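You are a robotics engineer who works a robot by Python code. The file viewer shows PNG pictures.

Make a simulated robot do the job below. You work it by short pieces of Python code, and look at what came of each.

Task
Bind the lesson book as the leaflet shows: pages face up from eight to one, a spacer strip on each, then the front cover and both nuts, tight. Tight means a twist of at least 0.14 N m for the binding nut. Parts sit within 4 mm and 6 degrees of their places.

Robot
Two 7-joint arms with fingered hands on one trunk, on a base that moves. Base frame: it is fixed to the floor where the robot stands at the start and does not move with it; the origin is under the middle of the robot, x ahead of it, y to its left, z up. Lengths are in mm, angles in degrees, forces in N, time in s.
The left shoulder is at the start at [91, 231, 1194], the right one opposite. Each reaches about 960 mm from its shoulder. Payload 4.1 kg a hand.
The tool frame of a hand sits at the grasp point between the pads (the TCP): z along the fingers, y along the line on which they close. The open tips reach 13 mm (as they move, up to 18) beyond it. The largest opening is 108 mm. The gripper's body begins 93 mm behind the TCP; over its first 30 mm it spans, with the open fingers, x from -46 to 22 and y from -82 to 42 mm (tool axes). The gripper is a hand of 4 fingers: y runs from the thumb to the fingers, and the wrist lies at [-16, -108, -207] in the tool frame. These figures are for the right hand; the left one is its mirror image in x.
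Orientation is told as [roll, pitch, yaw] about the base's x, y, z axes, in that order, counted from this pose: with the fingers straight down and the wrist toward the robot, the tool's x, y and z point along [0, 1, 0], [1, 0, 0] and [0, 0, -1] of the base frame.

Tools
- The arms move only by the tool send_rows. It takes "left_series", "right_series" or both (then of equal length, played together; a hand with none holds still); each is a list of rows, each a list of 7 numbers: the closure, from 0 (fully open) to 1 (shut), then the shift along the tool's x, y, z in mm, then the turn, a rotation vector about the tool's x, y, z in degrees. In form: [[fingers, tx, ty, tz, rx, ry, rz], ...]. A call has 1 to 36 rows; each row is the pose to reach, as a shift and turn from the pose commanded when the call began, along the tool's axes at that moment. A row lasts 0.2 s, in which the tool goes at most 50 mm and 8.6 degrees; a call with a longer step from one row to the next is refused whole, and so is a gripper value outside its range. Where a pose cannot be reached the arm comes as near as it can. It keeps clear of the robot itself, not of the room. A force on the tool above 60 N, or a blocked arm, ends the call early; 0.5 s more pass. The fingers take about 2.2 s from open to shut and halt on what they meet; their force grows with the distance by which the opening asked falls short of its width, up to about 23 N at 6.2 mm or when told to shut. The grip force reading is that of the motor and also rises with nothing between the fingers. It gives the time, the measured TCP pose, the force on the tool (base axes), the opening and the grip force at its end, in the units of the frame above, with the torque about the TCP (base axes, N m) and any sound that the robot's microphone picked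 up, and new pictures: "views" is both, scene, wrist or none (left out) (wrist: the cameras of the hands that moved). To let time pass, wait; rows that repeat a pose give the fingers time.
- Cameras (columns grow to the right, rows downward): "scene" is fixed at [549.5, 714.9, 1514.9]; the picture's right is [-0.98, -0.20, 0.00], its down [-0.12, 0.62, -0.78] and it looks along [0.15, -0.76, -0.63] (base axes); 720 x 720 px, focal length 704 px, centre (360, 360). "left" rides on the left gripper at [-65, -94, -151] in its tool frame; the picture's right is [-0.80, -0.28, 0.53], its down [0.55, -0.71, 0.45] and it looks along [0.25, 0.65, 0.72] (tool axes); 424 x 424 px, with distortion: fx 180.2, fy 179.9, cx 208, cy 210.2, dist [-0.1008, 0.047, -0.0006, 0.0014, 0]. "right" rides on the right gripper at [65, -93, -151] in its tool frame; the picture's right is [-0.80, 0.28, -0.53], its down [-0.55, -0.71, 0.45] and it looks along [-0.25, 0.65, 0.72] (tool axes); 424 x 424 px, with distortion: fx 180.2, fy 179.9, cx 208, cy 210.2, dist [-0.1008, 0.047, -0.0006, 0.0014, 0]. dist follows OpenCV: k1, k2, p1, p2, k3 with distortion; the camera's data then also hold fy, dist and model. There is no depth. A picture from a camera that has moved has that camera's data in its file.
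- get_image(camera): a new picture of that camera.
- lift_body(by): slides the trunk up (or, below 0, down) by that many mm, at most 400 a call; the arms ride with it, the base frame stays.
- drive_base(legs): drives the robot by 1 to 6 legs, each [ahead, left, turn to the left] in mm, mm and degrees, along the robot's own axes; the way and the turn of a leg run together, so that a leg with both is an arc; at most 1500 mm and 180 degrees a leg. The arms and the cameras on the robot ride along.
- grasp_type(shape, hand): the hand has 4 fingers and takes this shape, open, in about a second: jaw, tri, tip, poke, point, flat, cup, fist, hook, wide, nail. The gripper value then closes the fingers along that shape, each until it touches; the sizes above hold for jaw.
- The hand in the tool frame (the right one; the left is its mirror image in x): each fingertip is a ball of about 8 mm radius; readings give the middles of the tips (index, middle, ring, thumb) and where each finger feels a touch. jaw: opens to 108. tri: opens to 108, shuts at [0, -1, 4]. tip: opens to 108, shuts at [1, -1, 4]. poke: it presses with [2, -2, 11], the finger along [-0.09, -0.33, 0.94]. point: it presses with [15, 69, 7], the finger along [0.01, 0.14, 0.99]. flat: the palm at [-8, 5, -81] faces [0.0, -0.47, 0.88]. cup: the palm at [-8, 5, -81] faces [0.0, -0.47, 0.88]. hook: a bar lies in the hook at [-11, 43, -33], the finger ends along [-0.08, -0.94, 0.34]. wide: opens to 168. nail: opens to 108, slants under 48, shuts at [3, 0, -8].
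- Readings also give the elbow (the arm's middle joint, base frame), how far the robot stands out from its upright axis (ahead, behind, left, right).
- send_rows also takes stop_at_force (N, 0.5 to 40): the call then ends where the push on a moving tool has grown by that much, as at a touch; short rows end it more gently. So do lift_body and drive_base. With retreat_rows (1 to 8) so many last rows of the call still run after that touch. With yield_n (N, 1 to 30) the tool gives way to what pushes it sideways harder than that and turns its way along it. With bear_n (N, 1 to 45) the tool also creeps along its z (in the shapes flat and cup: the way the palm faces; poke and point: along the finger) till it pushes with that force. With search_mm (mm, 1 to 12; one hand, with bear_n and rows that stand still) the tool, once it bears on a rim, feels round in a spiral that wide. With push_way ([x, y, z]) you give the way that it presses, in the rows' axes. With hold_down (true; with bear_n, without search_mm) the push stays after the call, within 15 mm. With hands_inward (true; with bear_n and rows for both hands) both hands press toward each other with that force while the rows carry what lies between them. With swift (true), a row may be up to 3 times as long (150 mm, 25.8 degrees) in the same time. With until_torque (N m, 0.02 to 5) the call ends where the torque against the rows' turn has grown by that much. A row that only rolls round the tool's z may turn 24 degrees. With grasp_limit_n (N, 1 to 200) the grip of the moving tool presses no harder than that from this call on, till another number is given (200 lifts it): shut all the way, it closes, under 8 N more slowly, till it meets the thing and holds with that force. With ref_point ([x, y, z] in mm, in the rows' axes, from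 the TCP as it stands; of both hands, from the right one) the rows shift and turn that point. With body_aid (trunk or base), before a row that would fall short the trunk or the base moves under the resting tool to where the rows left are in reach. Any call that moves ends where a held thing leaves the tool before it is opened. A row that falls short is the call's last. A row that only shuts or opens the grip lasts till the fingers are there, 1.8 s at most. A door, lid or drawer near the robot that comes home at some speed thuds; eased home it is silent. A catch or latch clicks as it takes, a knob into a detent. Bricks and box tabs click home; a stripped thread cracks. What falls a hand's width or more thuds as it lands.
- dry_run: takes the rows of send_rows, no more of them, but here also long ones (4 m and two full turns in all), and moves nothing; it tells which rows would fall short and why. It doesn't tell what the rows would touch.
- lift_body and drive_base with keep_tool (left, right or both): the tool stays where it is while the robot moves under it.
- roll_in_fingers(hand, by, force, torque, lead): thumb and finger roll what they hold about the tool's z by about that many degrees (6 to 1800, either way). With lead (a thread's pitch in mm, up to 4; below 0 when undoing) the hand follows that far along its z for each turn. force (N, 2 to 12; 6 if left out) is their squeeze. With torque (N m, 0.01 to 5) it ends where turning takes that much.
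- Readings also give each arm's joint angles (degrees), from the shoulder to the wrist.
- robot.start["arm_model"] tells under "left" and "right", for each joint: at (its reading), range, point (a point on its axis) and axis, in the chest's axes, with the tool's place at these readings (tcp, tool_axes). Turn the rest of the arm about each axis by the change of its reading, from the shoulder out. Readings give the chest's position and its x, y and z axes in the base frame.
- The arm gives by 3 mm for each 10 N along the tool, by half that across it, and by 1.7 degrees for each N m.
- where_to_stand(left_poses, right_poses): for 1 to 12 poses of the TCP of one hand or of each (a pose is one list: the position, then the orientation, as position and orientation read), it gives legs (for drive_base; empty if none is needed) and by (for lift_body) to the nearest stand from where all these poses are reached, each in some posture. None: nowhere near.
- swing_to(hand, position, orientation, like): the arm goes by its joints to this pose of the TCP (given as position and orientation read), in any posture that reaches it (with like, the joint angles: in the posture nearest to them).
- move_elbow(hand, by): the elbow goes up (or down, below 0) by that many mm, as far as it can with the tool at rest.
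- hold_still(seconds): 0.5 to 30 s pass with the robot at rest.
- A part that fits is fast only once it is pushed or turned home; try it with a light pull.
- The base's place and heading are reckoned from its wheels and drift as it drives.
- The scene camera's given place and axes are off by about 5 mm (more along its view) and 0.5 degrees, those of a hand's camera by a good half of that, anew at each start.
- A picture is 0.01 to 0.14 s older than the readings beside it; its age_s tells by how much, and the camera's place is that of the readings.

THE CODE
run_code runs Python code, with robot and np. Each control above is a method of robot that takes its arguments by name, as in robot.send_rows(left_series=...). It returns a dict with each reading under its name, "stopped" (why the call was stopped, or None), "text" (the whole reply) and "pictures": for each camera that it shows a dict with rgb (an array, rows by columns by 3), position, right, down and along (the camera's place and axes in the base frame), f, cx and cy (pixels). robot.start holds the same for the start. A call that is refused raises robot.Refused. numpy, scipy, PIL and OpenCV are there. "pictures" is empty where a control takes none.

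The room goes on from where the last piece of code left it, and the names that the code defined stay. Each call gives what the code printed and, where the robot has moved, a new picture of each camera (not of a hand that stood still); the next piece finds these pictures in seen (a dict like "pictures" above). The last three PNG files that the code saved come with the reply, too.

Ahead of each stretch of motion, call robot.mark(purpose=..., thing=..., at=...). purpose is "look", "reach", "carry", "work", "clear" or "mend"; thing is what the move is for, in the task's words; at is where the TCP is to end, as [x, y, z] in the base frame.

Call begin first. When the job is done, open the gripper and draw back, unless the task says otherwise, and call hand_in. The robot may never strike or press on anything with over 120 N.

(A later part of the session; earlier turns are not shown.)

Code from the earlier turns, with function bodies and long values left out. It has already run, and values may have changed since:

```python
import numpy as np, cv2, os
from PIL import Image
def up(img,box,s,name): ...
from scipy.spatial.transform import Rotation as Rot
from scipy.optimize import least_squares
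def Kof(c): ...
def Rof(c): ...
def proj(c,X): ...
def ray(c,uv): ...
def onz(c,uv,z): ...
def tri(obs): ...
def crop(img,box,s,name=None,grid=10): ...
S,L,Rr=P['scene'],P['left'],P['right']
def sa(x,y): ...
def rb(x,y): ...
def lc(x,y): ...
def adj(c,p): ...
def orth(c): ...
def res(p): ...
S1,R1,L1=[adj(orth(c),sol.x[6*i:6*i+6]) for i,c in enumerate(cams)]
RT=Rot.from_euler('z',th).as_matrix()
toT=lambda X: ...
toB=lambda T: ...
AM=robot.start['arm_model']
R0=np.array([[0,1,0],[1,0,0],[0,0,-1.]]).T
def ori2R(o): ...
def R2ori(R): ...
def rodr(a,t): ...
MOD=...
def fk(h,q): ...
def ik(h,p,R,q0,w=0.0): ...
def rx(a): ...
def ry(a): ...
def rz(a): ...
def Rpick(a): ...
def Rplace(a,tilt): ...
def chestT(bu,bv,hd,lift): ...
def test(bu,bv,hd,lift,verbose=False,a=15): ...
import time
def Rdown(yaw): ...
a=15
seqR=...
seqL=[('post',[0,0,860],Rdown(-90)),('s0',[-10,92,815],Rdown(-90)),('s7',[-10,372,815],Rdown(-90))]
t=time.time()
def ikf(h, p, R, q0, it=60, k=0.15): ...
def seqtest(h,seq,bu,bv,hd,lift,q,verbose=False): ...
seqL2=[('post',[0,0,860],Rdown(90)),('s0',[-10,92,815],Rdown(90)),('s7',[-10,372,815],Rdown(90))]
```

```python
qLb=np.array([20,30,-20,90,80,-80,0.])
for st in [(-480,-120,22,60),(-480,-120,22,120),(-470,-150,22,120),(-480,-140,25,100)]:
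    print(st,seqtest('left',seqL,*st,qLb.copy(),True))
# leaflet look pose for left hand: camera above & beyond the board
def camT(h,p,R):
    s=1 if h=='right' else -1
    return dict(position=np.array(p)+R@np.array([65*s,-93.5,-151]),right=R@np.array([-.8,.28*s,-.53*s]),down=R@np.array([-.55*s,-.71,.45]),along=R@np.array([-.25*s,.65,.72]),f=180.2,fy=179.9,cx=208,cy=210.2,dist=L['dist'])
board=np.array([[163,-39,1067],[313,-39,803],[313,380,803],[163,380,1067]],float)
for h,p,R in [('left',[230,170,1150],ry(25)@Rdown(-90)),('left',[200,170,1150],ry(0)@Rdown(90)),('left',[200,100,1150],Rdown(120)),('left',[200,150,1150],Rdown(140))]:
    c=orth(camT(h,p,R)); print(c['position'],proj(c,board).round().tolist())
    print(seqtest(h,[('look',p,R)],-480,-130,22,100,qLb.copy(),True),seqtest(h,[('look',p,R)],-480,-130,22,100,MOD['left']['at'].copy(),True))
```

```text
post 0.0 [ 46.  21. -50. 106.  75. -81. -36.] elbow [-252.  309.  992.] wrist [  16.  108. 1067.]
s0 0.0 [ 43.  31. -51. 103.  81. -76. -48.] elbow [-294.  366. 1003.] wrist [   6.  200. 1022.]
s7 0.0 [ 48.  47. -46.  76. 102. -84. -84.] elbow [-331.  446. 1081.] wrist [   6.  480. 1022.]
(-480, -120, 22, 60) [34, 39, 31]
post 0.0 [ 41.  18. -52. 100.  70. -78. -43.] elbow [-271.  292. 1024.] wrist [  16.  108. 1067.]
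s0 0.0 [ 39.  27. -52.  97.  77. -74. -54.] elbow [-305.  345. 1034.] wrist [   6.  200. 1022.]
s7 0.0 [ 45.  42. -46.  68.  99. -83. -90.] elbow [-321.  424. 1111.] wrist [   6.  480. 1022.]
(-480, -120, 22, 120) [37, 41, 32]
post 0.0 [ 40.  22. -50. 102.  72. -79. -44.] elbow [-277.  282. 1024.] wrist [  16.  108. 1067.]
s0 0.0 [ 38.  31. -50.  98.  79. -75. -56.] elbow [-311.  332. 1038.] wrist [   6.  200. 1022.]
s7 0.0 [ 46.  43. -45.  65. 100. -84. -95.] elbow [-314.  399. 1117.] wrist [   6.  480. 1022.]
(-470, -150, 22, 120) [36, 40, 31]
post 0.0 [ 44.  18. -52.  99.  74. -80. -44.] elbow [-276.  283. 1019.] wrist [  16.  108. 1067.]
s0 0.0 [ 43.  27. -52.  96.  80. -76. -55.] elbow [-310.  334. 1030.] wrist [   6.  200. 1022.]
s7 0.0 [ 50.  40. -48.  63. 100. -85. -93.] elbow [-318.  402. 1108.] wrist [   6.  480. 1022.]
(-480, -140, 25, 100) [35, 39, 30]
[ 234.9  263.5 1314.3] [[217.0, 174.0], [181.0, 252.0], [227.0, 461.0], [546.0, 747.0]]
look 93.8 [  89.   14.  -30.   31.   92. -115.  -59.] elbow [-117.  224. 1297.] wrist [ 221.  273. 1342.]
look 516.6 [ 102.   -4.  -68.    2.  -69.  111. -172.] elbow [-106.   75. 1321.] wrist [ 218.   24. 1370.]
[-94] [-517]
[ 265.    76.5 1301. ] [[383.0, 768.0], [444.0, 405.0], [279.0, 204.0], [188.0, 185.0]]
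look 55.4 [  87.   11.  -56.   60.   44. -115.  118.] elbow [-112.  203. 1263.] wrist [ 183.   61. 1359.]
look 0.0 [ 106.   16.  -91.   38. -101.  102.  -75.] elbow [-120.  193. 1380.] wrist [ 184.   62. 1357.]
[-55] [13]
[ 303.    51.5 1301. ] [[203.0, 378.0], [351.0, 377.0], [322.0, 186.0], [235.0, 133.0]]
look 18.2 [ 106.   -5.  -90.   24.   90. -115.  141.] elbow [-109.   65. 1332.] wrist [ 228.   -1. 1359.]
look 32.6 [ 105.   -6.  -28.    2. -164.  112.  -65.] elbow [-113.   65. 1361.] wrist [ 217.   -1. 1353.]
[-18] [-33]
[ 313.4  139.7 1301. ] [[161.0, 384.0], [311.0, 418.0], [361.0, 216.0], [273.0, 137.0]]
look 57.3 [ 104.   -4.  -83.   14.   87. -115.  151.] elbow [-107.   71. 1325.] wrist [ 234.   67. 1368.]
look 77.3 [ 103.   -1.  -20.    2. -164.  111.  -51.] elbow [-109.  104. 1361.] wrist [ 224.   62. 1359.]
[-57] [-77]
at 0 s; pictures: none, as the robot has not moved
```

```python
for z in (250,300,350):
    print(z,onz(S1,(588,625),z),onz(S1,(662,569),z),onz(S1,(588,715),z))
tg=toB([-485,-135,0]); print(tg)
def show(r,keys=('left','right')):
    print('t',r['time_s'],'stopped:',r['stopped'])
    for h in keys:
        if h+'_position' in r:
            print(h,'T',toT(r[h+'_position']),'ori',r[h+'_orientation'],'F',r[h+'_contact_force'],'M',r[h+'_ft_torque'],'open',r[h+'_opening'],'gf',r[h+'_gripper_force'],'q',r[h+'_joint angles'])
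robot.mark(purpose='reach',thing='pages in the racks',at=[385.8+tg[0],-408.6+tg[1],1161])
r=robot.lift_body(by=100); show(r)
r=robot.drive_base(legs=[[float(tg[0]),float(tg[1]),0]]); print(r['text'])
```

```text
250 [272.4 -95.  250. ] [ 116.3 -256.1  250. ] [279.6  81.5 250. ]
300 [283.4 -62.9 300. ] [ 133.5 -217.7  300. ] [290.3 106.6 300. ]
350 [294.4 -30.9 350. ] [ 150.6 -179.3  350. ] [301.  131.7 350. ]
[136.3  36.5   0. ]
t 1.8 stopped: None
left T [  79.   -89.7 1202.3] ori [0.1, 0.1, 0.0] F [-0.3, -0.1, 0.2] M [-0.02, -0.01, 0.0] open 107.7 gf 0.1 q [103.4, 21.8, -69.1, 67.1, -112.6, 84.7, -113.1]
right T [ -87.4 -455.6 1160. ] ori [0.2, 0.2, 0.1] F [0.2, -0.3, 0.4] M [-0.03, 0.02, 0.0] open 107.7 gf 0.1 q [-20.8, 83.9, 47.1, 130.3, -95.2, 82.2, -148.7]
time_s: 3.7
left_position: [816.7, -93.4, 1201.2]
left_orientation: [0.1, 0.2, 0.1]
left_contact_force: [0.4, -0.4, 0.9]
left_ft_torque: [-0.02, 0.03, 0.0]
left_opening: 107.7
left_gripper_force: 0.1
left_shape: jaw
left_fingertips: [[-9.2, 60.8, 4.0], [10.3, 62.2, 3.5], [28.4, 62.5, 0.3], [6.9, -61.2, 2.1]]
left_joint angles: [103.5, 21.8, -69.1, 67.0, -112.6, 84.7, -113.2]
left_elbow: [601.6, 239.2, 1387.8]
right_position: [526.0, -372.6, 1160.6]
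right_orientation: [0.1, 0.3, 0.1]
right_contact_force: [-0.4, -0.1, -0.5]
right_ft_torque: [0.01, 0.01, 0.0]
right_opening: 107.7
right_gripper_force: 0.0
right_shape: jaw
right_fingertips: [[8.8, 60.8, 4.0], [-10.1, 61.7, 3.8], [-28.0, 62.2, -0.4], [-7.1, -61.2, 2.2]]
right_joint angles: [-20.7, 84.0, 47.1, 130.3, -95.2, 82.2, -148.7]
right_elbow: [176.2, -586.1, 1250.8]
trunk travel left (down, up): [-773.0, 167.0]
robot x, y, heading: [139.2, 37.6, 0.1]
stands out: [760.0, 289.0, 302.0, 694.0]
chest position: [143.8, 33.5, 1265.6]
chest axes: [[1.0, 0.0011, -0.0047], [-0.0011, 1.0, 0.0021], [0.0047, -0.002, 1.0]]
at 4 s; pictures: scene, right, left
```

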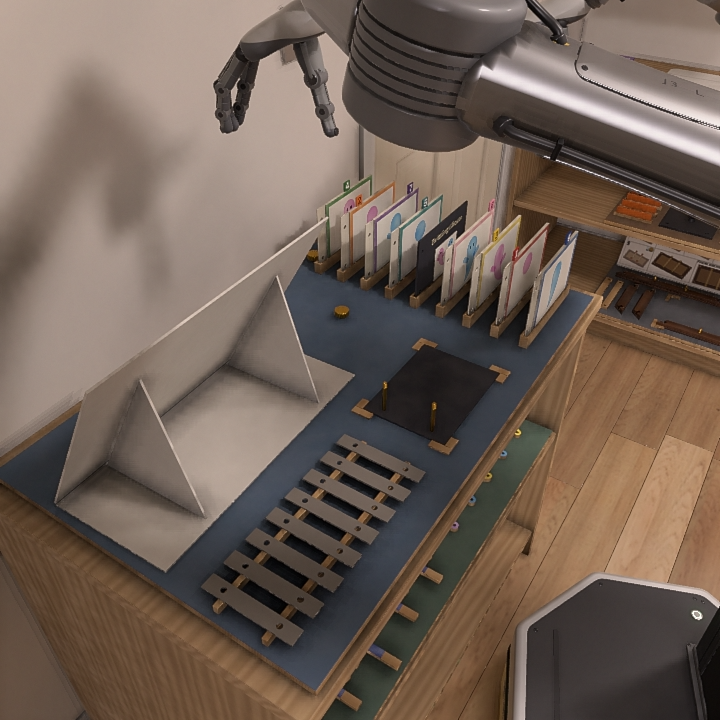

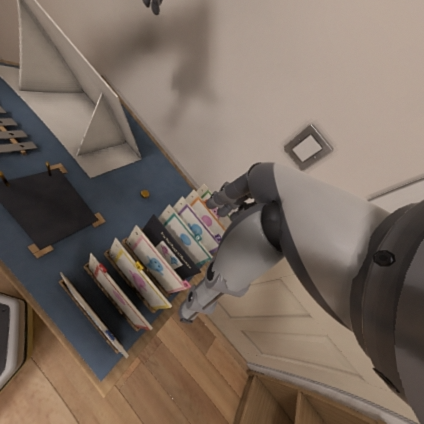

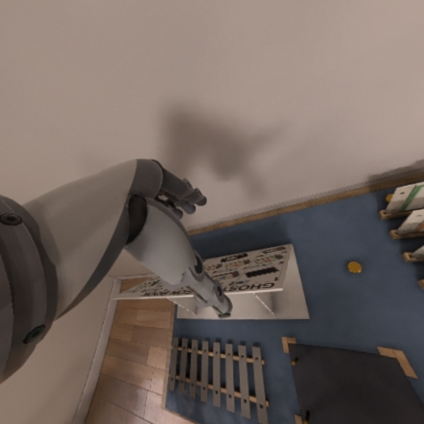

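```python
V1={k:orth(v) for k,v in seen.items()}
def rect(c,o,ex,ey,w,h,s):
    xs,ys=np.meshgrid(np.arange(int(w*s))/s,np.arange(int(h*s))/s)
    X=np.array(o)+xs[...,None]*np.array(ex)+ys[...,None]*np.array(ey)
    p=fproj(c,toB(X.reshape(-1,3))).reshape(xs.shape+(2,)).astype(np.float32)
    return cv2.remap(c['rgb'],p[...,0],p[...,1],cv2.INTER_CUBIC)
def fproj(c,X):
    Y=(np.atleast_2d(X)-c['position'])@Rof(c).T; x=Y[:,0]/Y[:,2];y=Y[:,1]/Y[:,2]
    if 'dist' in c:
        k1,k2,p1,p2,k3=c['dist'];r2=x*x+y*y;g=1+k1*r2+k2*r2*r2
        x,y=x*g+2*p1*x*y+p2*(r2+2*x*x),y*g+p1*(r2+2*y*y)+2*p2*x*y
    return np.c_[c['f']*x+c['cx'],c.get('fy',c['f'])*y+c['cy']]
e=np.array([150,0,-264.]);e/=np.linalg.norm(e)
im=rect(V1['left'],np.array([163,-60,1067])-20*e,[0,1,0],e,460,340,2.2); Image.fromarray(im).save('a.png')
crop(V1['left']['rgb'],(100,200,424,424),3.5,'b.png')
crop(V1['scene']['rgb'],(295,165,595,355),4,'c.png')
```

```text
at 4 s; pictures: a.png, b.png, c.png
```

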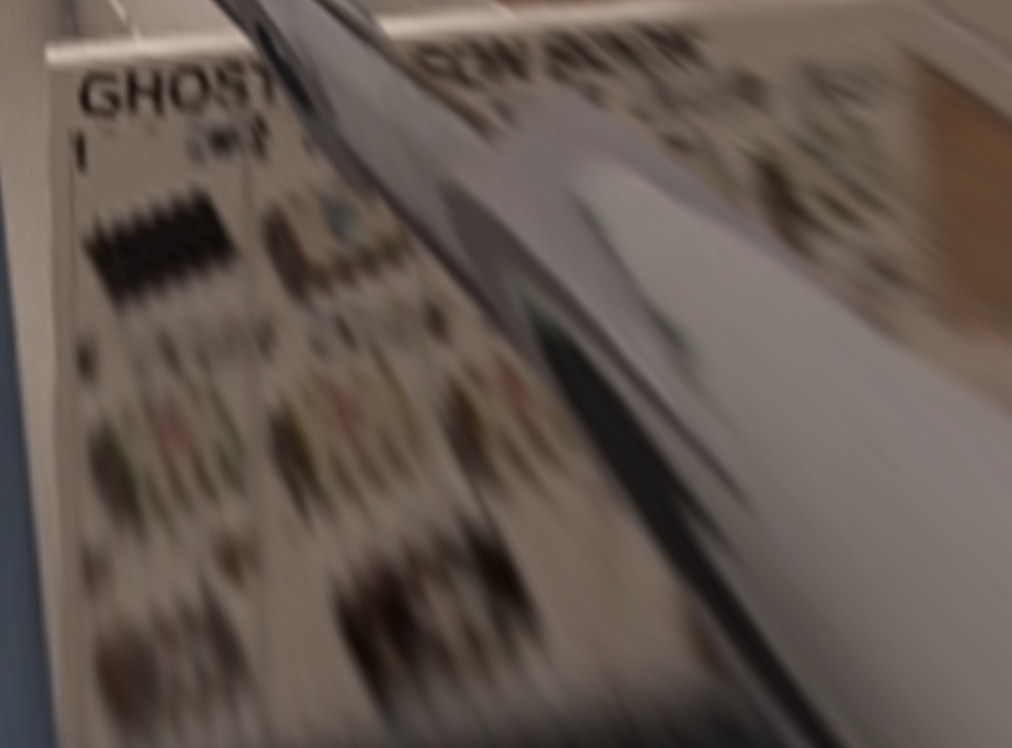

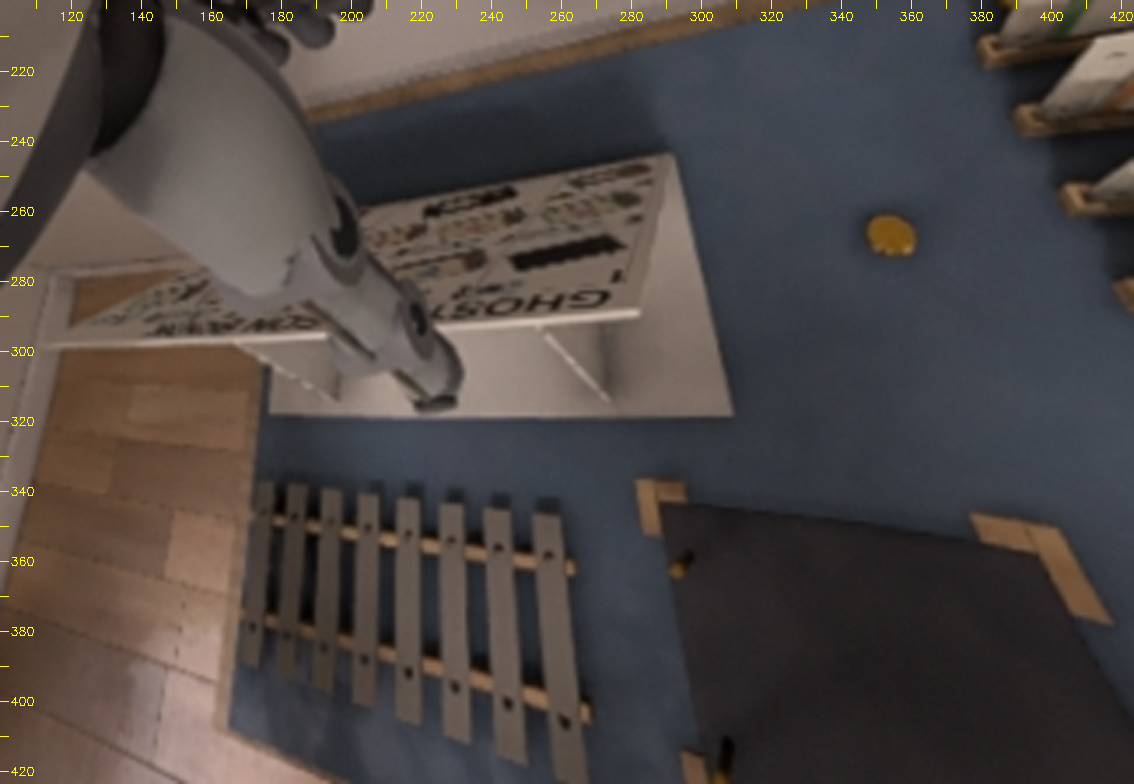

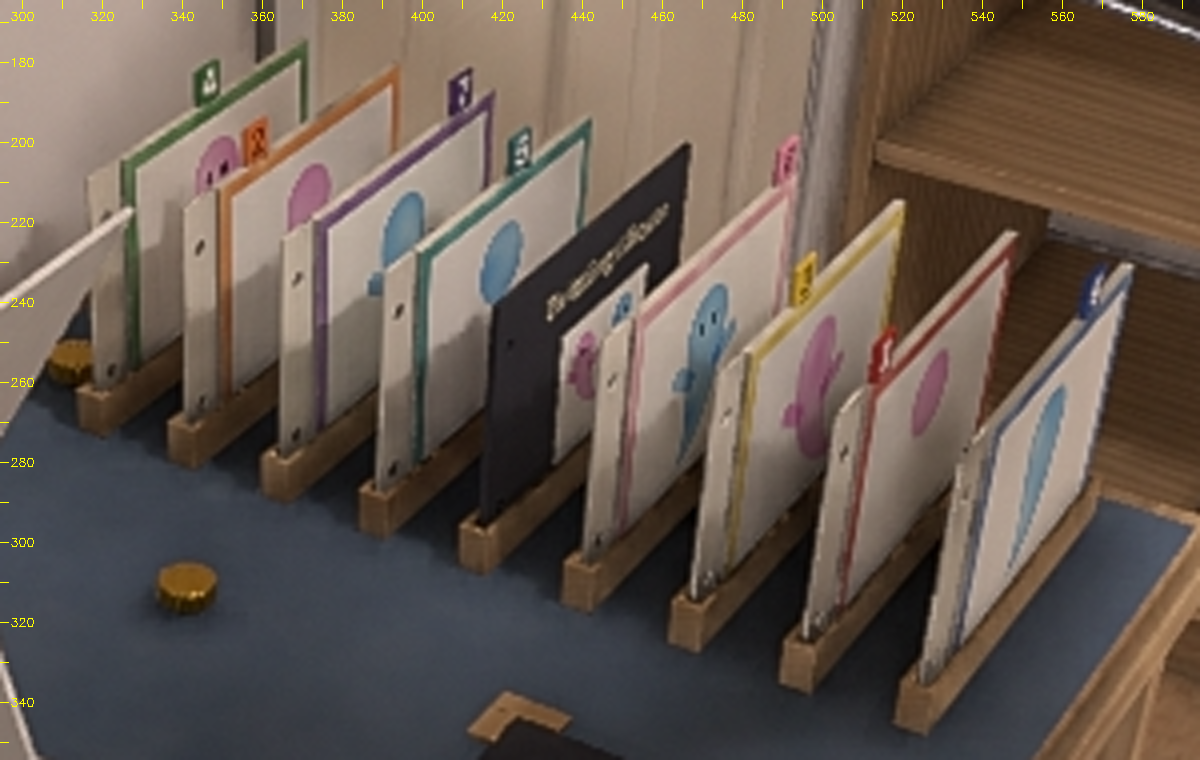

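```python
ST=r
chP=toT(r['chest position']); chR=RT.T@np.array(r['chest axes']).T
def ikT(h,p,R,q0,it=40,k=.4): return ikf(h,chR.T@(np.array(p)-chP),chR.T@R,q0,it,k)
def fkT(h,q):
    p,R,Pt,A=fk(h,q); return chR@p+chP,chR@R,Pt@chR.T+chP
print(fkT('left',r['left_joint angles'])[0],toT(r['left_position']),fkT('right',r['right_joint angles'])[0],toT(r['right_position']))
maskL=np.zeros((424,424),np.uint8)
cv2.fillPoly(maskL,[np.array([(0,192),(20,203),(140,158),(160,160),(208,196),(205,210),(185,218),(205,265),(233,305),(228,320),(190,290),(165,290),(125,250),(70,310),(0,385)])],1)
gu,gv=np.meshgrid(np.linspace(0,1,7),np.linspace(0,1,9))
BP=np.array([163,-39,1067])+gu.reshape(-1,1)*np.array([150,0,-264])+gv.reshape(-1,1)*np.array([0,419,0])
nb=np.array([.87,0,.494])
handpts=np.array([[x,y,z] for x in(-25,51) for y,z in((-70,12),(78,12),(78,-50),(45,-120),(-85,-100))]+[[-65,-94,-151],[-90,-110,-160]],float)
rng=np.random.default_rng(0); best=[]
for i in range(4000):
    R=rz(rng.uniform(40,170))@Rot.from_rotvec(np.r_[rng.normal(0,.35,2),0]).as_matrix()@R0
    w=np.array([rng.uniform(120,215),rng.uniform(-40,250),rng.uniform(1200,1400)])
    if np.linalg.norm(w-[-482,112,1292])>700: continue
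    p=w-R@np.array([16,-108,-207.]); H=p+handpts@R.T
    if H[:,0].max()>385 or H[:,2].min()<1105: continue
    c=camT('left',p,R); uv=fproj(c,BP); d=BP-c['position']; dn=np.linalg.norm(d,axis=1)
    ok=(uv>3).all(1)&(uv<420).all(1)&((d@c['along'])/dn>.45)
    ok[ok]&=maskL[uv[ok,1].astype(int),uv[ok,0].astype(int)]==0
    sc=np.sum(ok*np.sqrt(np.clip(-(d@nb)/dn,0,1))/dn)*ok.mean()**2
    best.append((sc,ok.mean(),p,R))
best.sort(key=lambda x:-x[0]); cands=[]
for sc,f,p,R in best[:60]:
    q,e,mg=ikT('left',p,R,r['left_joint angles'])
    if e<2 and mg>4: cands.append((p,R)); print(round(sc,4),round(f,2),p,R2ori(R),q.round(),round(mg),camT('left',p,R)['position'])
```

```text
[ 190.5   -1.3 1204.5] [ 194.7   -1.6 1201.2] [  25.  -368.3 1162.8] [  29.2 -369.1 1160.6]
0.1209 1.0 [ 180.3  164.6 1152.6] [  9.5  22.3 114.6] [101.  19. -83.  26. -86. 109. -67.] 6 [ 275.5  170.6 1315.9]
0.1173 1.0 [ 186.    79.3 1130.7] [ -4.7   2.9 112.5] [106.   5. -90.  29. -95. 110. -50.] 5 [ 267.    20.5 1291.1]
0.1154 1.0 [ 149.8   98.8 1149.1] [ 10.6  10.  100.1] [107.  14. -95.  37. -82. 110. -68.] 5 [ 252.    47.5 1299.8]
0.1118 1.0 [ 160.5   91.2 1167.8] [12.8 27.6 98.4] [104.  19. -85.  34. -78. 108. -75.] 7 [ 259.4   84.  1328.9]
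0.108 0.98 [ 190.7   88.3 1145.5] [ -1.7  17.6 116.8] [104.  14. -84.  35. -88. 106. -46.] 9 [ 264.    77.4 1319.5]
0.1067 1.0 [ 149.    58.8 1139.1] [15.5  7.5 80.3] [109.   9. -96.  37. -86. 107. -84.] 8 [ 237.8  -33.4 1278.3]
0.1063 0.98 [ 181.5  153.8 1164.1] [  0.6  11.2 100. ] [106.  21. -90.  40. -90. 104. -66.] 11 [ 257.8  103.9 1329.7]
0.1062 1.0 [ 137.2  194.4 1164.9] [  9.5  27.9 117.8] [100.  34. -86.  48. -76. 104. -56.] 11 [ 224.4  220.1 1330.8]
0.1042 0.98 [ 179.4  127.9 1154.2] [-0.8 20.8 97.6] [102.  24. -83.  47. -89. 100. -63.] 15 [ 246.2  103.1 1329.4]
0.1037 0.98 [ 200.3   13.  1151.3] [  1.7  25.4 125.3] [103.   7. -75.  26. -88. 106. -39.] 9 [ 268.8   36.4 1326. ]
0.1036 1.0 [ 124.    83.6 1148.6] [ -2.4  11.7 139.2] [108.  19. -95.  49. -71. 109. -15.] 6 [ 208.    88.5 1318. ]
0.1033 1.0 [ 144.9  157.6 1153.7] [-0.9 22.4 95.4] [101.  33. -84.  60. -87.  98. -61.] 17 [ 209.9  135.1 1329.9]
0.1014 1.0 [ 143.1   77.1 1166.3] [  3.4  24.1 134.7] [103.  24. -83.  51. -75. 105. -21.] 10 [ 213.3  111.1 1338.6]
0.0997 1.0 [ 110.    27.  1159.4] [ 11.2  19.9 114.4] [108.  19. -91.  51. -68. 107. -42.] 8 [ 212.1   27.4 1318.6]
0.0994 0.98 [ 135.6  -16.9 1163.3] [ 17.7  32.  108.9] [103.  13. -81.  39. -70. 107. -56.] 8 [ 241.9    5.3 1318.1]
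0.0956 1.0 [ 112.4  182.8 1163. ] [  2.6  18.3 148.8] [103.  33. -91.  55. -70. 107. -14.] 8 [ 185.8  222.4 1332.8]
0.0956 0.98 [ 173.2   53.1 1137.6] [-8.6  7.  99.8] [108.  14. -90.  50. -93. 102. -45.] 13 [ 226.7  -12.1 1306.9]
0.0953 1.0 [ 130.9  131.9 1174.8] [ -8.2  13.1 127.7] [109.  26. -94.  57. -79. 105. -23.] 10 [ 198.3  114.5 1350.6]
0.0944 1.0 [ 157.4  112.  1181.8] [-10.3   0.9 100.5] [113.  21. -96.  57. -91. 103. -46.] 12 [ 210.3   29.3 1343.4]
0.0936 0.97 [ 195.7   79.5 1155.1] [-15.1   8.6 119.1] [108.  10. -88.  38. -95. 107. -33.] 8 [ 249.5   31.4 1329.9]
0.0928 0.98 [ 183.2  144.1 1192.9] [-19.1   9.5 130.4] [110.  18. -91.  42. -91. 109. -24.] 6 [ 234.5  102.4 1370.1]
0.0928 0.98 [ 167.5   81.4 1155.8] [-6.4  6.9 91.4] [109.  20. -90.  56. -93. 100. -54.] 15 [ 216.9    8.7 1323.2]
0.0925 1.0 [ 106.    83.6 1176.1] [ -3.5  11.  136.4] [112.  22. -99.  55. -67. 108. -15.] 7 [ 189.4   81.1 1345.8]
0.0924 1.0 [ 138.6  190.2 1160.9] [-18.4  17.6 162.5] [105.  26. -92.  50. -81. 109.  10.] 6 [ 180.7  191.6 1345.2]
0.092 0.97 [ 171.7  190.3 1164.4] [ -5.2  24.4 131.5] [100.  30. -82.  49. -86. 102. -30.] 13 [ 223.7  208.6 1345.3]
0.0918 0.92 [ 169.9  204.3 1148.8] [  2.2  11.4 108.3] [103.  24. -91.  40. -89. 105. -63.] 10 [ 256.6  167.3 1312.8]
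0.0907 1.0 [ 121.6  -14.7 1162.2] [  3.6  23.3 118.6] [107.  17. -84.  54. -74. 104. -28.] 11 [ 200.4   -3.6 1333.8]
0.0894 1.0 [ 140.3    8.8 1158. ] [ 6.8 21.7 73.7] [107.  17. -85.  50. -83. 100. -79.] 15 [ 209.8  -47.2 1324.7]
0.0883 1.0 [  95.6   91.2 1161.9] [21.8 19.5 62.2] [ 111.   23.  -97.   56.  -78.  102. -101.] 13 [ 175.6   -7.  1302.4]
0.0881 0.94 [ 127.   146.5 1145.8] [ -5.3   7.8 135.1] [108.  22. -99.  50. -75. 109. -22.] 6 [ 213.5  132.  1313.4]
0.0864 0.94 [ 178.5   21.1 1165.6] [  9.8  34.1 147.7] [ 98.  18. -70.  44. -79. 102. -12.] 13 [ 226.4   96.9 1332.1]
0.086 0.94 [ 210.4  149.8 1184.4] [-5.   4.1 95. ] [108.  16. -88.  36. -99. 102. -69.] 13 [ 269.    72.6 1346.8]
0.0857 1.0 [  81.     6.  1172.5] [25.5 35.2 68.9] [ 109.   16.  -94.   46.  -64.  108. -100.] 7 [ 191.3  -51.6 1314.9]
0.0852 0.9 [ 147.   147.3 1149.5] [ 7.3  6.5 96.5] [108.  21. -97.  46. -85. 106. -68.] 9 [ 239.    80.5 1300.7]
0.0842 0.9 [ 201.8  204.7 1146.3] [-4.3 13.6 96.9] [101.  25. -84.  42. -98.  98. -69.] 17 [ 261.5  157.1 1319.4]
0.0802 0.97 [ 171.3   70.8 1182.5] [-20.4  16.4 130.3] [110.  17. -87.  51. -89. 106. -11.] 9 [ 205.6   43.1 1366.4]
0.0793 0.9 [ 213.   115.1 1140.7] [-18.5  -0.4 111.5] [ 107.    9.  -92.   38. -103.  104.  -41.] 11 [ 260.6   32.1 1303.8]
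0.0789 0.89 [ 135.7  149.  1154.9] [ -2.3   2.6 122.4] [ 110.   19. -103.   45.  -78.  110.  -39.] 5 [ 231.7  107.6 1312.5]
at 4 s; pictures: none, as the robot has not moved
```

```python
from scipy.spatial.transform import Slerp
from scipy.interpolate import CubicSpline, PchipInterpolator
def poseT(h,r=None):
    r=r or ST
    return toT(r[h+'_position']),RT.T@ori2R(r[h+'_orientation'])
GR={'left':0.0,'right':0.0}
def dense(h,wps,start=None):
    p0,Rs=start or poseT(h)
    Ps=[p0]+[np.array(w[0],float) for w in wps]; Rl=[Rs]+[w[1] for w in wps]; G=[GR[h]]+[w[2] for w in wps]
    seg=[max(np.linalg.norm(Ps[i+1]-Ps[i])/45,np.degrees(Rot.from_matrix(Rl[i].T@Rl[i+1]).magnitude())/7.8,abs(G[i+1]-G[i])/0.1,1e-3) for i in range(len(wps))]
    s=np.r_[0,np.cumsum(seg)]
    fp=PchipInterpolator(s,np.array(Ps)); fr=Slerp(s,Rot.from_matrix(np.array(Rl)))
    ss=np.linspace(0,s[-1],400); Pp=fp(ss); RR=fr(ss); GG=np.interp(ss,s,G)
    d=np.maximum.reduce([np.linalg.norm(np.diff(Pp,axis=0),axis=1)/45,np.degrees((RR[:-1].inv()*RR[1:]).magnitude())/7.8,np.abs(np.diff(GG))/0.1])+1e-9
    c=np.r_[0,np.cumsum(d)]
    def at(f):
        t=np.clip(np.interp(f*c[-1],c,ss),0,s[-1]); return fp(t),fr(t).as_matrix(),float(np.interp(t,s,G))
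    return at,c[-1],(p0,Rs)
def prof(n):
    v=np.minimum(1,np.minimum((np.arange(n)+1)/2.0,(n-np.arange(n))/2.5)); return np.cumsum(v)/v.sum(),v.sum()
def mkrows(paths,speed=1.0,nmin=1):
    D={h:dense(h,w) for h,w in paths.items()}; need=max(d[1] for d in D.values())/speed
    n=nmin
    while prof(n)[1]<need: n+=1
    out={}
    for h,(at,_,(p0,Rs)) in D.items():
        rows=[]
        for f in prof(n)[0]:
            p,R,g=at(f); rows.append([float(np.clip(g,0,1))]+list(map(float,Rs.T@(p-p0)))+list(map(float,np.degrees(Rot.from_matrix(Rs.T@R).as_rotvec()))))
        out[h+'_series']=rows
    return out
def dry(paths,**k):
    rows=mkrows(paths,**k); d=robot.dry_run(**rows); print(len(list(rows.values())[0]),'rows:',d['text']); return d
def go(paths,speed=1.0,nmin=1,quiet=False,**kw):
    global ST
    rows=mkrows(paths,speed,nmin); r=robot.send_rows(**rows,**kw); ST={**ST,**r}
    for h,w in paths.items(): GR[h]=w[-1][2]
    if not quiet: show(r,tuple(paths))
    return r
def mark(p,t,at): robot.mark(purpose=p,thing=t,at=[float(x) for x in toB(at)])
def g_of(op): return 1-op/108.
pL=[175,150,1155];RL=ori2R([8,22,110])
paths={'left':[(pL,RL,0.0)],'right':[([89,-425,1005],Rpick(15),g_of(30))]}
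d=dry(paths)
```

```text
13 rows: every row is in reach
left fingertips at the last pose, as now bent (base frame): [[862.0, 110.0, 1130.0], [843.0, 112.0, 1132.0], [826.0, 115.0, 1138.0], [843.0, -1.0, 1179.0]]
right fingertips at the last pose, as now bent (base frame): [[619.0, -459.0, 1005.0], [613.0, -476.0, 1000.0], [606.0, -494.0, 1000.0], [499.0, -428.0, 1003.0]]
at 4 s; pictures: scene
```

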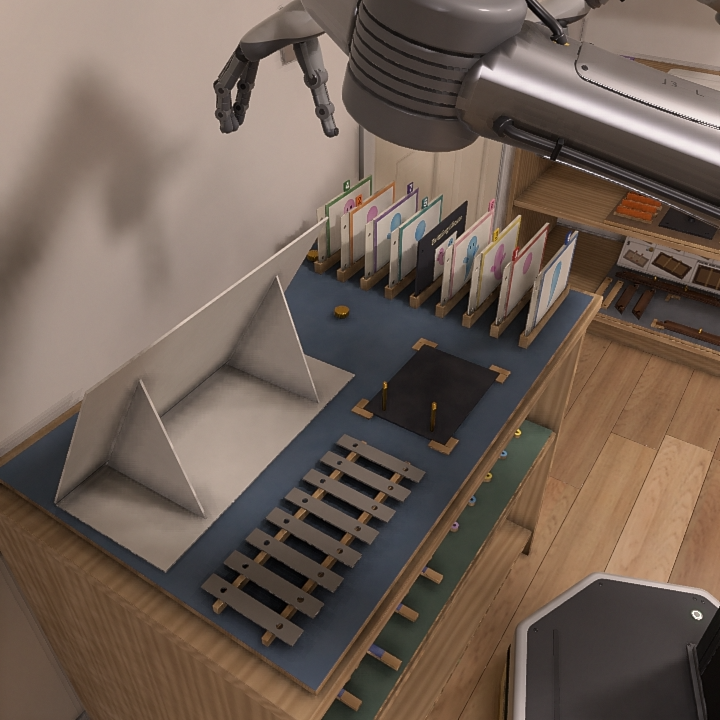

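```python
mark('look','leaflet',pL)
r=go(paths,views='both')
V2={k:orth(v) for k,v in r['pictures'].items()}
im=rect(V2['left'],np.array([163,-60,1067])-20*e_b if 'e_b' in globals() else np.array([153,-60,1084]),[0,1,0],np.array([150,0,-264.])/303.6,460,345,2.4); Image.fromarray(im).save('a.png')
crop(V2['right']['rgb'],(0,100,324,424),3.3,'b.png')
```

```text
t 7.4 stopped: None
left T [ 170.5  149.1 1157.8] ori [8.0, 21.8, 88.0] F [-0.4, -0.1, -0.2] M [-0.01, -0.01, 0.0] open 107.7 gf 0.1 q [98.2, 21.6, -71.0, 36.4, -96.5, 112.0, -63.6]
right T [  88.3 -423.8 1006.7] ori [15.1, -0.2, -22.0] F [-0.7, -0.2, 0.1] M [-0.02, -0.01, -0.03] open 28.9 gf 0.0 q [-25.8, 64.4, 32.7, 121.0, -114.5, 66.9, -143.3]
at 7 s; pictures: scene, right, left, a.png, b.png
```

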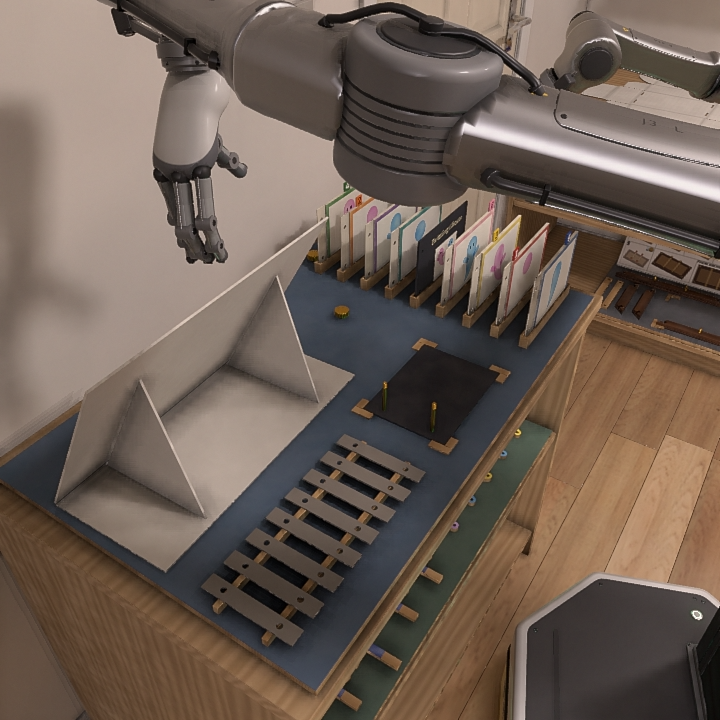

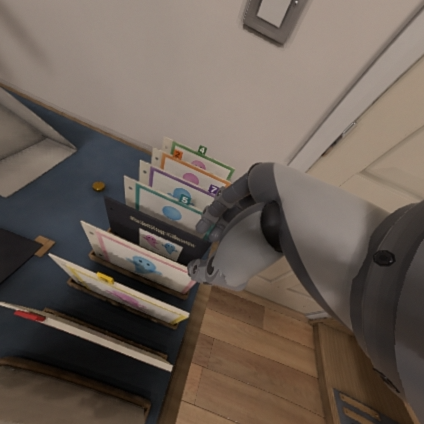

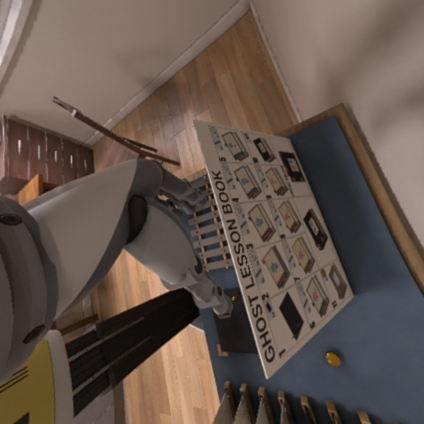

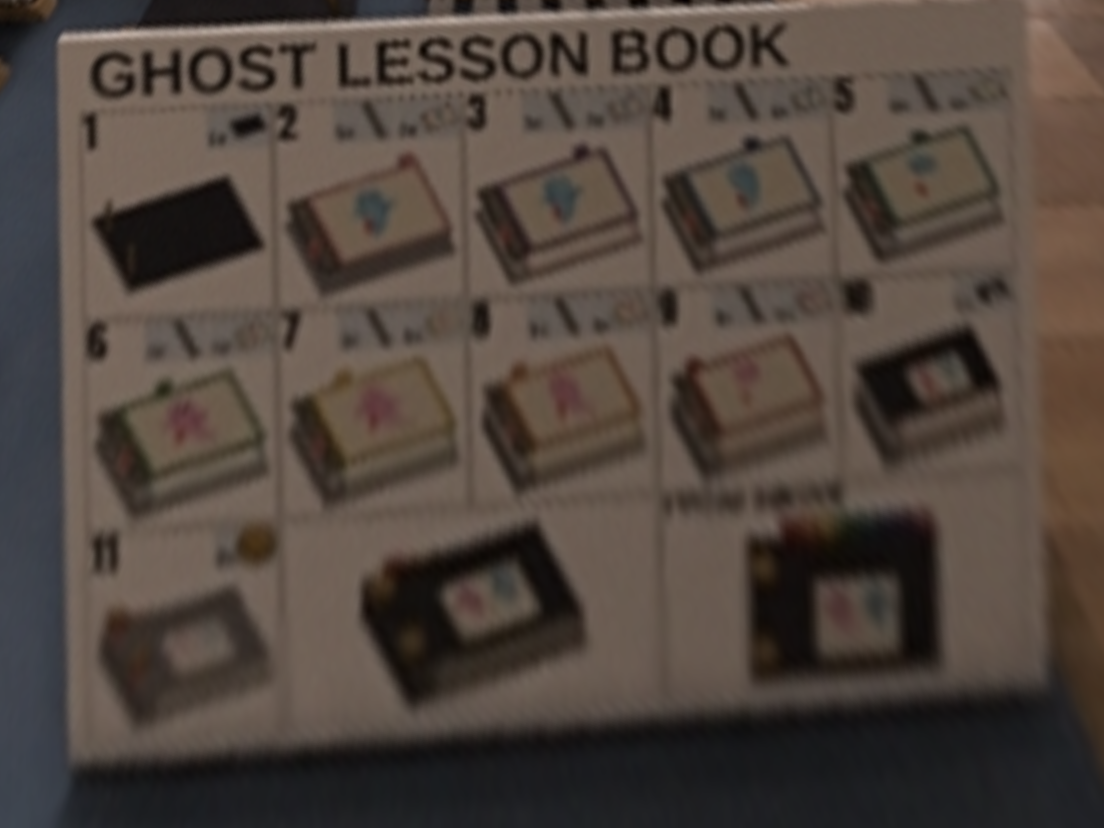

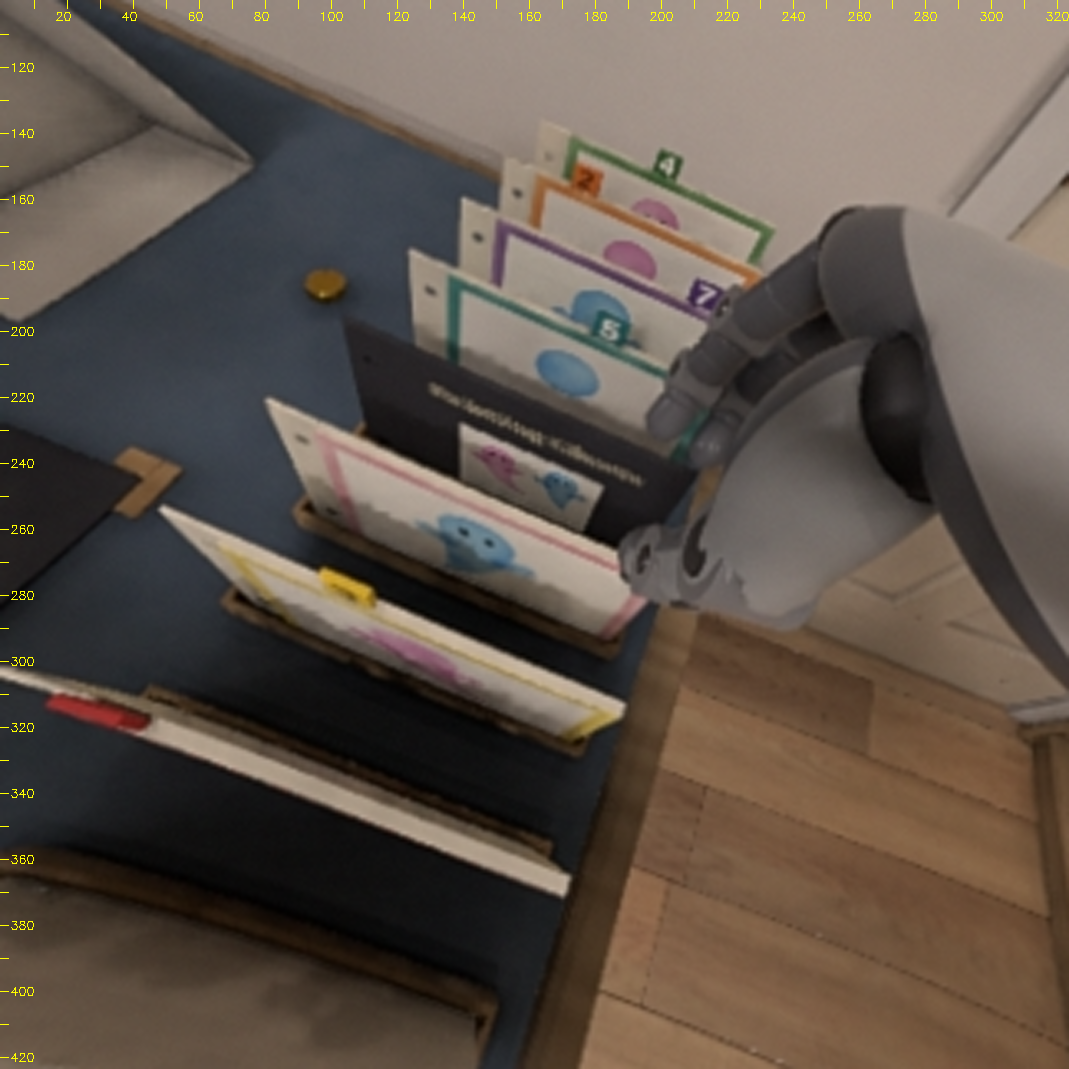

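```python
def upd(r):
    global chP,chR
    chP=toT(r['chest position']); chR=RT.T@np.array(r['chest axes']).T
upd(r)
def simswing(h,qa,qb):
    pa=fkT(h,qa)[0];pb=fkT(h,qb)[0]
    for t in np.linspace(0,1,11):
        p,R,Pt=fkT(h,np.array(qa)*(1-t)+np.array(qb)*t); H=p+handpts@R.T
        d=(pb-pa)/np.linalg.norm(pb-pa); s=np.clip((p-pa)@d,0,np.linalg.norm(pb-pa))
        print(round(t,1),p.round(),'dev',round(np.linalg.norm(p-pa-s*d)),'umax',H[:,0].max().round(),'zmin',H[:,2].min().round(),'wrist',Pt[5].round(),'elb',Pt[3].round())
qa=r['left_joint angles']
for pt in ([-10,110,950],[-10,130,1120]):
    qb,e,mg=ikT('left',pt,Rdown(-90),[40,28,-52,100,77,-76,-52]); print(qb,e,mg)
    simswing('left',qa,qb)
```

```text
[ 50.1  38.5 -46.8 109.9  91.2 -79.4 -42.6] 2.6623610909821126e-13 34.08777690298571
0.0 [ 167.  151. 1160.] dev 0 umax 287.0 zmin 1117.0 wrist [ 185.  134. 1393.] elb [-126.  240. 1352.]
0.1 [ 195.   49. 1161.] dev 106 umax 281.0 zmin 1092.0 wrist [ 172.  134. 1378.] elb [-131.  261. 1325.]
0.2 [ 212.  -29. 1215.] dev 194 umax 271.0 zmin 1136.0 wrist [ 157.  142. 1365.] elb [-137.  280. 1297.]
0.3 [ 231.  -52. 1294.] dev 252 umax 261.0 zmin 1204.0 wrist [ 144.  158. 1351.] elb [-147.  299. 1269.]
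0.4 [ 262.  -16. 1355.] dev 274 umax 290.0 zmin 1248.0 wrist [ 132.  178. 1333.] elb [-160.  317. 1242.]
0.5 [ 298.   56. 1362.] dev 259 umax 325.0 zmin 1259.0 wrist [ 120.  198. 1309.] elb [-175.  333. 1215.]
0.6 [ 322.  125. 1304.] dev 213 umax 348.0 zmin 1194.0 wrist [ 107.  215. 1281.] elb [-192.  348. 1189.]
0.7 [ 309.  163. 1198.] dev 148 umax 345.0 zmin 1137.0 wrist [  90.  227. 1249.] elb [-212.  361. 1165.]
0.8 [ 247.  161. 1081.] dev 113 umax 305.0 zmin 1052.0 wrist [  69.  232. 1216.] elb [-234.  373. 1142.]
0.9 [134. 134. 991.] dev 84 umax 199.0 zmin 969.0 wrist [  41.  228. 1184.] elb [-259.  384. 1120.]
1.0 [-10. 110. 950.] dev 0 umax 41.0 zmin 938.0 wrist [   6.  218. 1157.] elb [-285.  393. 1101.]
[ 64.9  45.5 -39.3 111.5 108.5 -85.9 -34.7] 3.2009654504054483e-13 29.14856305649859
0.0 [ 167.  151. 1160.] dev 0 umax 287.0 zmin 1117.0 wrist [ 185.  134. 1393.] elb [-126.  240. 1352.]
0.1 [ 199.   44. 1188.] dev 116 umax 279.0 zmin 1119.0 wrist [ 168.  135. 1401.] elb [-132.  261. 1336.]
0.2 [ 215.  -32. 1275.] dev 222 umax 265.0 zmin 1196.0 wrist [ 150.  147. 1411.] elb [-140.  283. 1320.]
0.3 [ 231.  -43. 1386.] dev 305 umax 260.0 zmin 1293.0 wrist [ 135.  168. 1418.] elb [-149.  303. 1304.]
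0.4 [ 256.    8. 1471.] dev 353 umax 285.0 zmin 1355.0 wrist [ 121.  192. 1419.] elb [-160.  323. 1289.]
0.5 [ 288.   89. 1492.] dev 359 umax 318.0 zmin 1363.0 wrist [ 109.  217. 1413.] elb [-173.  341. 1273.]
0.6 [ 312.  157. 1444.] dev 319 umax 341.0 zmin 1312.0 wrist [  96.  237. 1401.] elb [-188.  359. 1258.]
0.7 [ 304.  184. 1348.] dev 235 umax 340.0 zmin 1272.0 wrist [  82.  250. 1384.] elb [-204.  376. 1244.]
0.8 [ 244.  170. 1242.] dev 115 umax 304.0 zmin 1204.0 wrist [  63.  254. 1365.] elb [-221.  392. 1231.]
0.9 [ 133.  141. 1161.] dev 10 umax 200.0 zmin 1133.0 wrist [  39.  249. 1345.] elb [-240.  406. 1219.]
1.0 [ -10.  130. 1120.] dev 0 umax 41.0 zmin 1108.0 wrist [   6.  238. 1327.] elb [-260.  420. 1208.]
at 7 s; pictures: none, as the robot has not moved
```

```python
qb,e,mg=ikT('left',[-50,150,1020],Rdown(-90),[50,38,-47,110,91,-79,-43]); print(qb,e,mg)
for qm in ([70,45,-50,118,0,8,-55],[68,45,-52,115,20,5,-55]):
    print('mid',qm); simswing('left',qa,qm); simswing('left',qm,qb)
```

```text
[ 53.6  50.1 -43.8 118.6 102.1 -79.1 -40.1] 3.2642407101057855e-13 25.44285550980871
mid [70, 45, -50, 118, 0, 8, -55]
0.0 [ 167.  151. 1160.] dev 0 umax 287.0 zmin 1117.0 wrist [ 185.  134. 1393.] elb [-126.  240. 1352.]
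0.1 [ 175.   90. 1158.] dev 57 umax 275.0 zmin 1100.0 wrist [ 168.  127. 1389.] elb [-132.  260. 1339.]
0.2 [ 171.   30. 1175.] dev 104 umax 256.0 zmin 1106.0 wrist [ 147.  123. 1388.] elb [-139.  280. 1326.]
0.3 [ 157.  -23. 1209.] dev 135 umax 232.0 zmin 1129.0 wrist [ 124.  123. 1389.] elb [-147.  299. 1313.]
0.4 [ 136.  -63. 1256.] dev 147 umax 207.0 zmin 1172.0 wrist [  99.  125. 1391.] elb [-157.  317. 1300.]
0.5 [ 111.  -85. 1310.] dev 141 umax 180.0 zmin 1223.0 wrist [  72.  130. 1393.] elb [-169.  335. 1287.]
0.6 [  87.  -91. 1365.] dev 119 umax 154.0 zmin 1273.0 wrist [  44.  137. 1395.] elb [-181.  352. 1274.]
0.7 [  66.  -83. 1414.] dev 89 umax 128.0 zmin 1311.0 wrist [  16.  145. 1396.] elb [-195.  368. 1262.]
0.8 [  49.  -66. 1452.] dev 55 umax 101.0 zmin 1335.0 wrist [ -14.  152. 1396.] elb [-210.  383. 1251.]
0.9 [  37.  -44. 1476.] dev 24 umax 72.0 zmin 1353.0 wrist [ -44.  160. 1395.] elb [-226.  398. 1240.]
1.0 [  28.  -23. 1483.] dev 0 umax 66.0 zmin 1363.0 wrist [ -76.  166. 1392.] elb [-243.  411. 1230.]
0.0 [  28.  -23. 1483.] dev 0 umax 66.0 zmin 1363.0 wrist [ -76.  166. 1392.] elb [-243.  411. 1230.]
0.1 [  77.   13. 1465.] dev 59 umax 113.0 zmin 1336.0 wrist [ -65.  180. 1383.] elb [-249.  415. 1222.]
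0.2 [ 118.   47. 1429.] dev 112 umax 150.0 zmin 1300.0 wrist [ -56.  193. 1371.] elb [-256.  419. 1215.]
0.3 [ 149.   79. 1379.] dev 152 umax 172.0 zmin 1266.0 wrist [ -47.  206. 1358.] elb [-263.  422. 1207.]
0.4 [ 165.  105. 1318.] dev 177 umax 180.0 zmin 1235.0 wrist [ -39.  217. 1342.] elb [-270.  425. 1200.]
0.5 [ 164.  124. 1253.] dev 185 umax 192.0 zmin 1209.0 wrist [ -33.  228. 1325.] elb [-277.  428. 1192.]
0.6 [ 147.  137. 1188.] dev 175 umax 189.0 zmin 1158.0 wrist [ -29.  237. 1306.] elb [-285.  431. 1185.]
0.7 [ 113.  144. 1128.] dev 149 umax 166.0 zmin 1100.0 wrist [ -27.  244. 1286.] elb [-292.  434. 1178.]
0.8 [  67.  147. 1079.] dev 108 umax 125.0 zmin 1055.0 wrist [ -27.  251. 1266.] elb [-300.  437. 1172.]
0.9 [  11.  149. 1042.] dev 57 umax 68.0 zmin 1024.0 wrist [ -29.  255. 1246.] elb [-308.  439. 1165.]
1.0 [ -50.  150. 1020.] dev 0 umax 1.0 zmin 1008.0 wrist [ -34.  258. 1227.] elb [-317.  442. 1159.]
mid [68, 45, -52, 115, 20, 5, -55]
0.0 [ 167.  151. 1160.] dev 0 umax 287.0 zmin 1117.0 wrist [ 185.  134. 1393.] elb [-126.  240. 1352.]
0.1 [ 174.   85. 1158.] dev 61 umax 275.0 zmin 1099.0 wrist [ 168.  129. 1388.] elb [-132.  260. 1338.]
0.2 [ 168.   22. 1179.] dev 109 umax 258.0 zmin 1107.0 wrist [ 149.  129. 1386.] elb [-139.  281. 1323.]
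0.3 [ 154.  -30. 1219.] dev 137 umax 237.0 zmin 1140.0 wrist [ 128.  132. 1385.] elb [-148.  300. 1308.]
0.4 [ 136.  -64. 1272.] dev 143 umax 216.0 zmin 1193.0 wrist [ 107.  138. 1385.] elb [-158.  319. 1294.]
0.5 [ 119.  -78. 1329.] dev 129 umax 195.0 zmin 1240.0 wrist [  84.  147. 1384.] elb [-170.  337. 1280.]
0.6 [ 106.  -73. 1383.] dev 100 umax 174.0 zmin 1284.0 wrist [  61.  156. 1383.] elb [-183.  354. 1266.]
0.7 [ 100.  -55. 1425.] dev 68 umax 153.0 zmin 1310.0 wrist [  38.  166. 1379.] elb [-197.  370. 1253.]
0.8 [  99.  -30. 1449.] dev 45 umax 140.0 zmin 1330.0 wrist [  14.  175. 1375.] elb [-213.  385. 1240.]
0.9 [ 101.   -6. 1452.] dev 25 umax 144.0 zmin 1330.0 wrist [ -11.  182. 1368.] elb [-230.  399. 1228.]
1.0 [ 100.   13. 1434.] dev 0 umax 143.0 zmin 1299.0 wrist [ -37.  187. 1360.] elb [-248.  413. 1218.]
0.0 [ 100.   13. 1434.] dev 0 umax 143.0 zmin 1299.0 wrist [ -37.  187. 1360.] elb [-248.  413. 1218.]
0.1 [ 134.   41. 1402.] dev 48 umax 170.0 zmin 1271.0 wrist [ -32.  198. 1350.] elb [-254.  416. 1211.]
0.2 [ 158.   67. 1359.] dev 88 umax 186.0 zmin 1243.0 wrist [ -28.  209. 1339.] elb [-260.  420. 1205.]
0.3 [ 171.   90. 1309.] dev 119 umax 191.0 zmin 1219.0 wrist [ -24.  218. 1326.] elb [-267.  423. 1198.]
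0.4 [ 171.  108. 1255.] dev 137 umax 198.0 zmin 1199.0 wrist [ -22.  227. 1313.] elb [-274.  426. 1192.]
0.5 [ 159.  122. 1200.] dev 142 umax 195.0 zmin 1166.0 wrist [ -21.  235. 1299.] elb [-280.  429. 1186.]
0.6 [ 134.  131. 1148.] dev 134 umax 181.0 zmin 1115.0 wrist [ -21.  242. 1285.] elb [-287.  432. 1181.]
0.7 [  98.  137. 1102.] dev 115 umax 153.0 zmin 1073.0 wrist [ -22.  247. 1270.] elb [-294.  434. 1175.]
0.8 [  54.  141. 1065.] dev 84 umax 112.0 zmin 1041.0 wrist [ -25.  252. 1255.] elb [-302.  437. 1170.]
0.9 [   4.  145. 1037.] dev 45 umax 60.0 zmin 1019.0 wrist [ -29.  256. 1241.] elb [-309.  439. 1164.]
1.0 [ -50.  150. 1020.] dev 0 umax 1.0 zmin 1008.0 wrist [ -34.  258. 1227.] elb [-317.  442. 1159.]
at 7 s; pictures: none, as the robot has not moved
```

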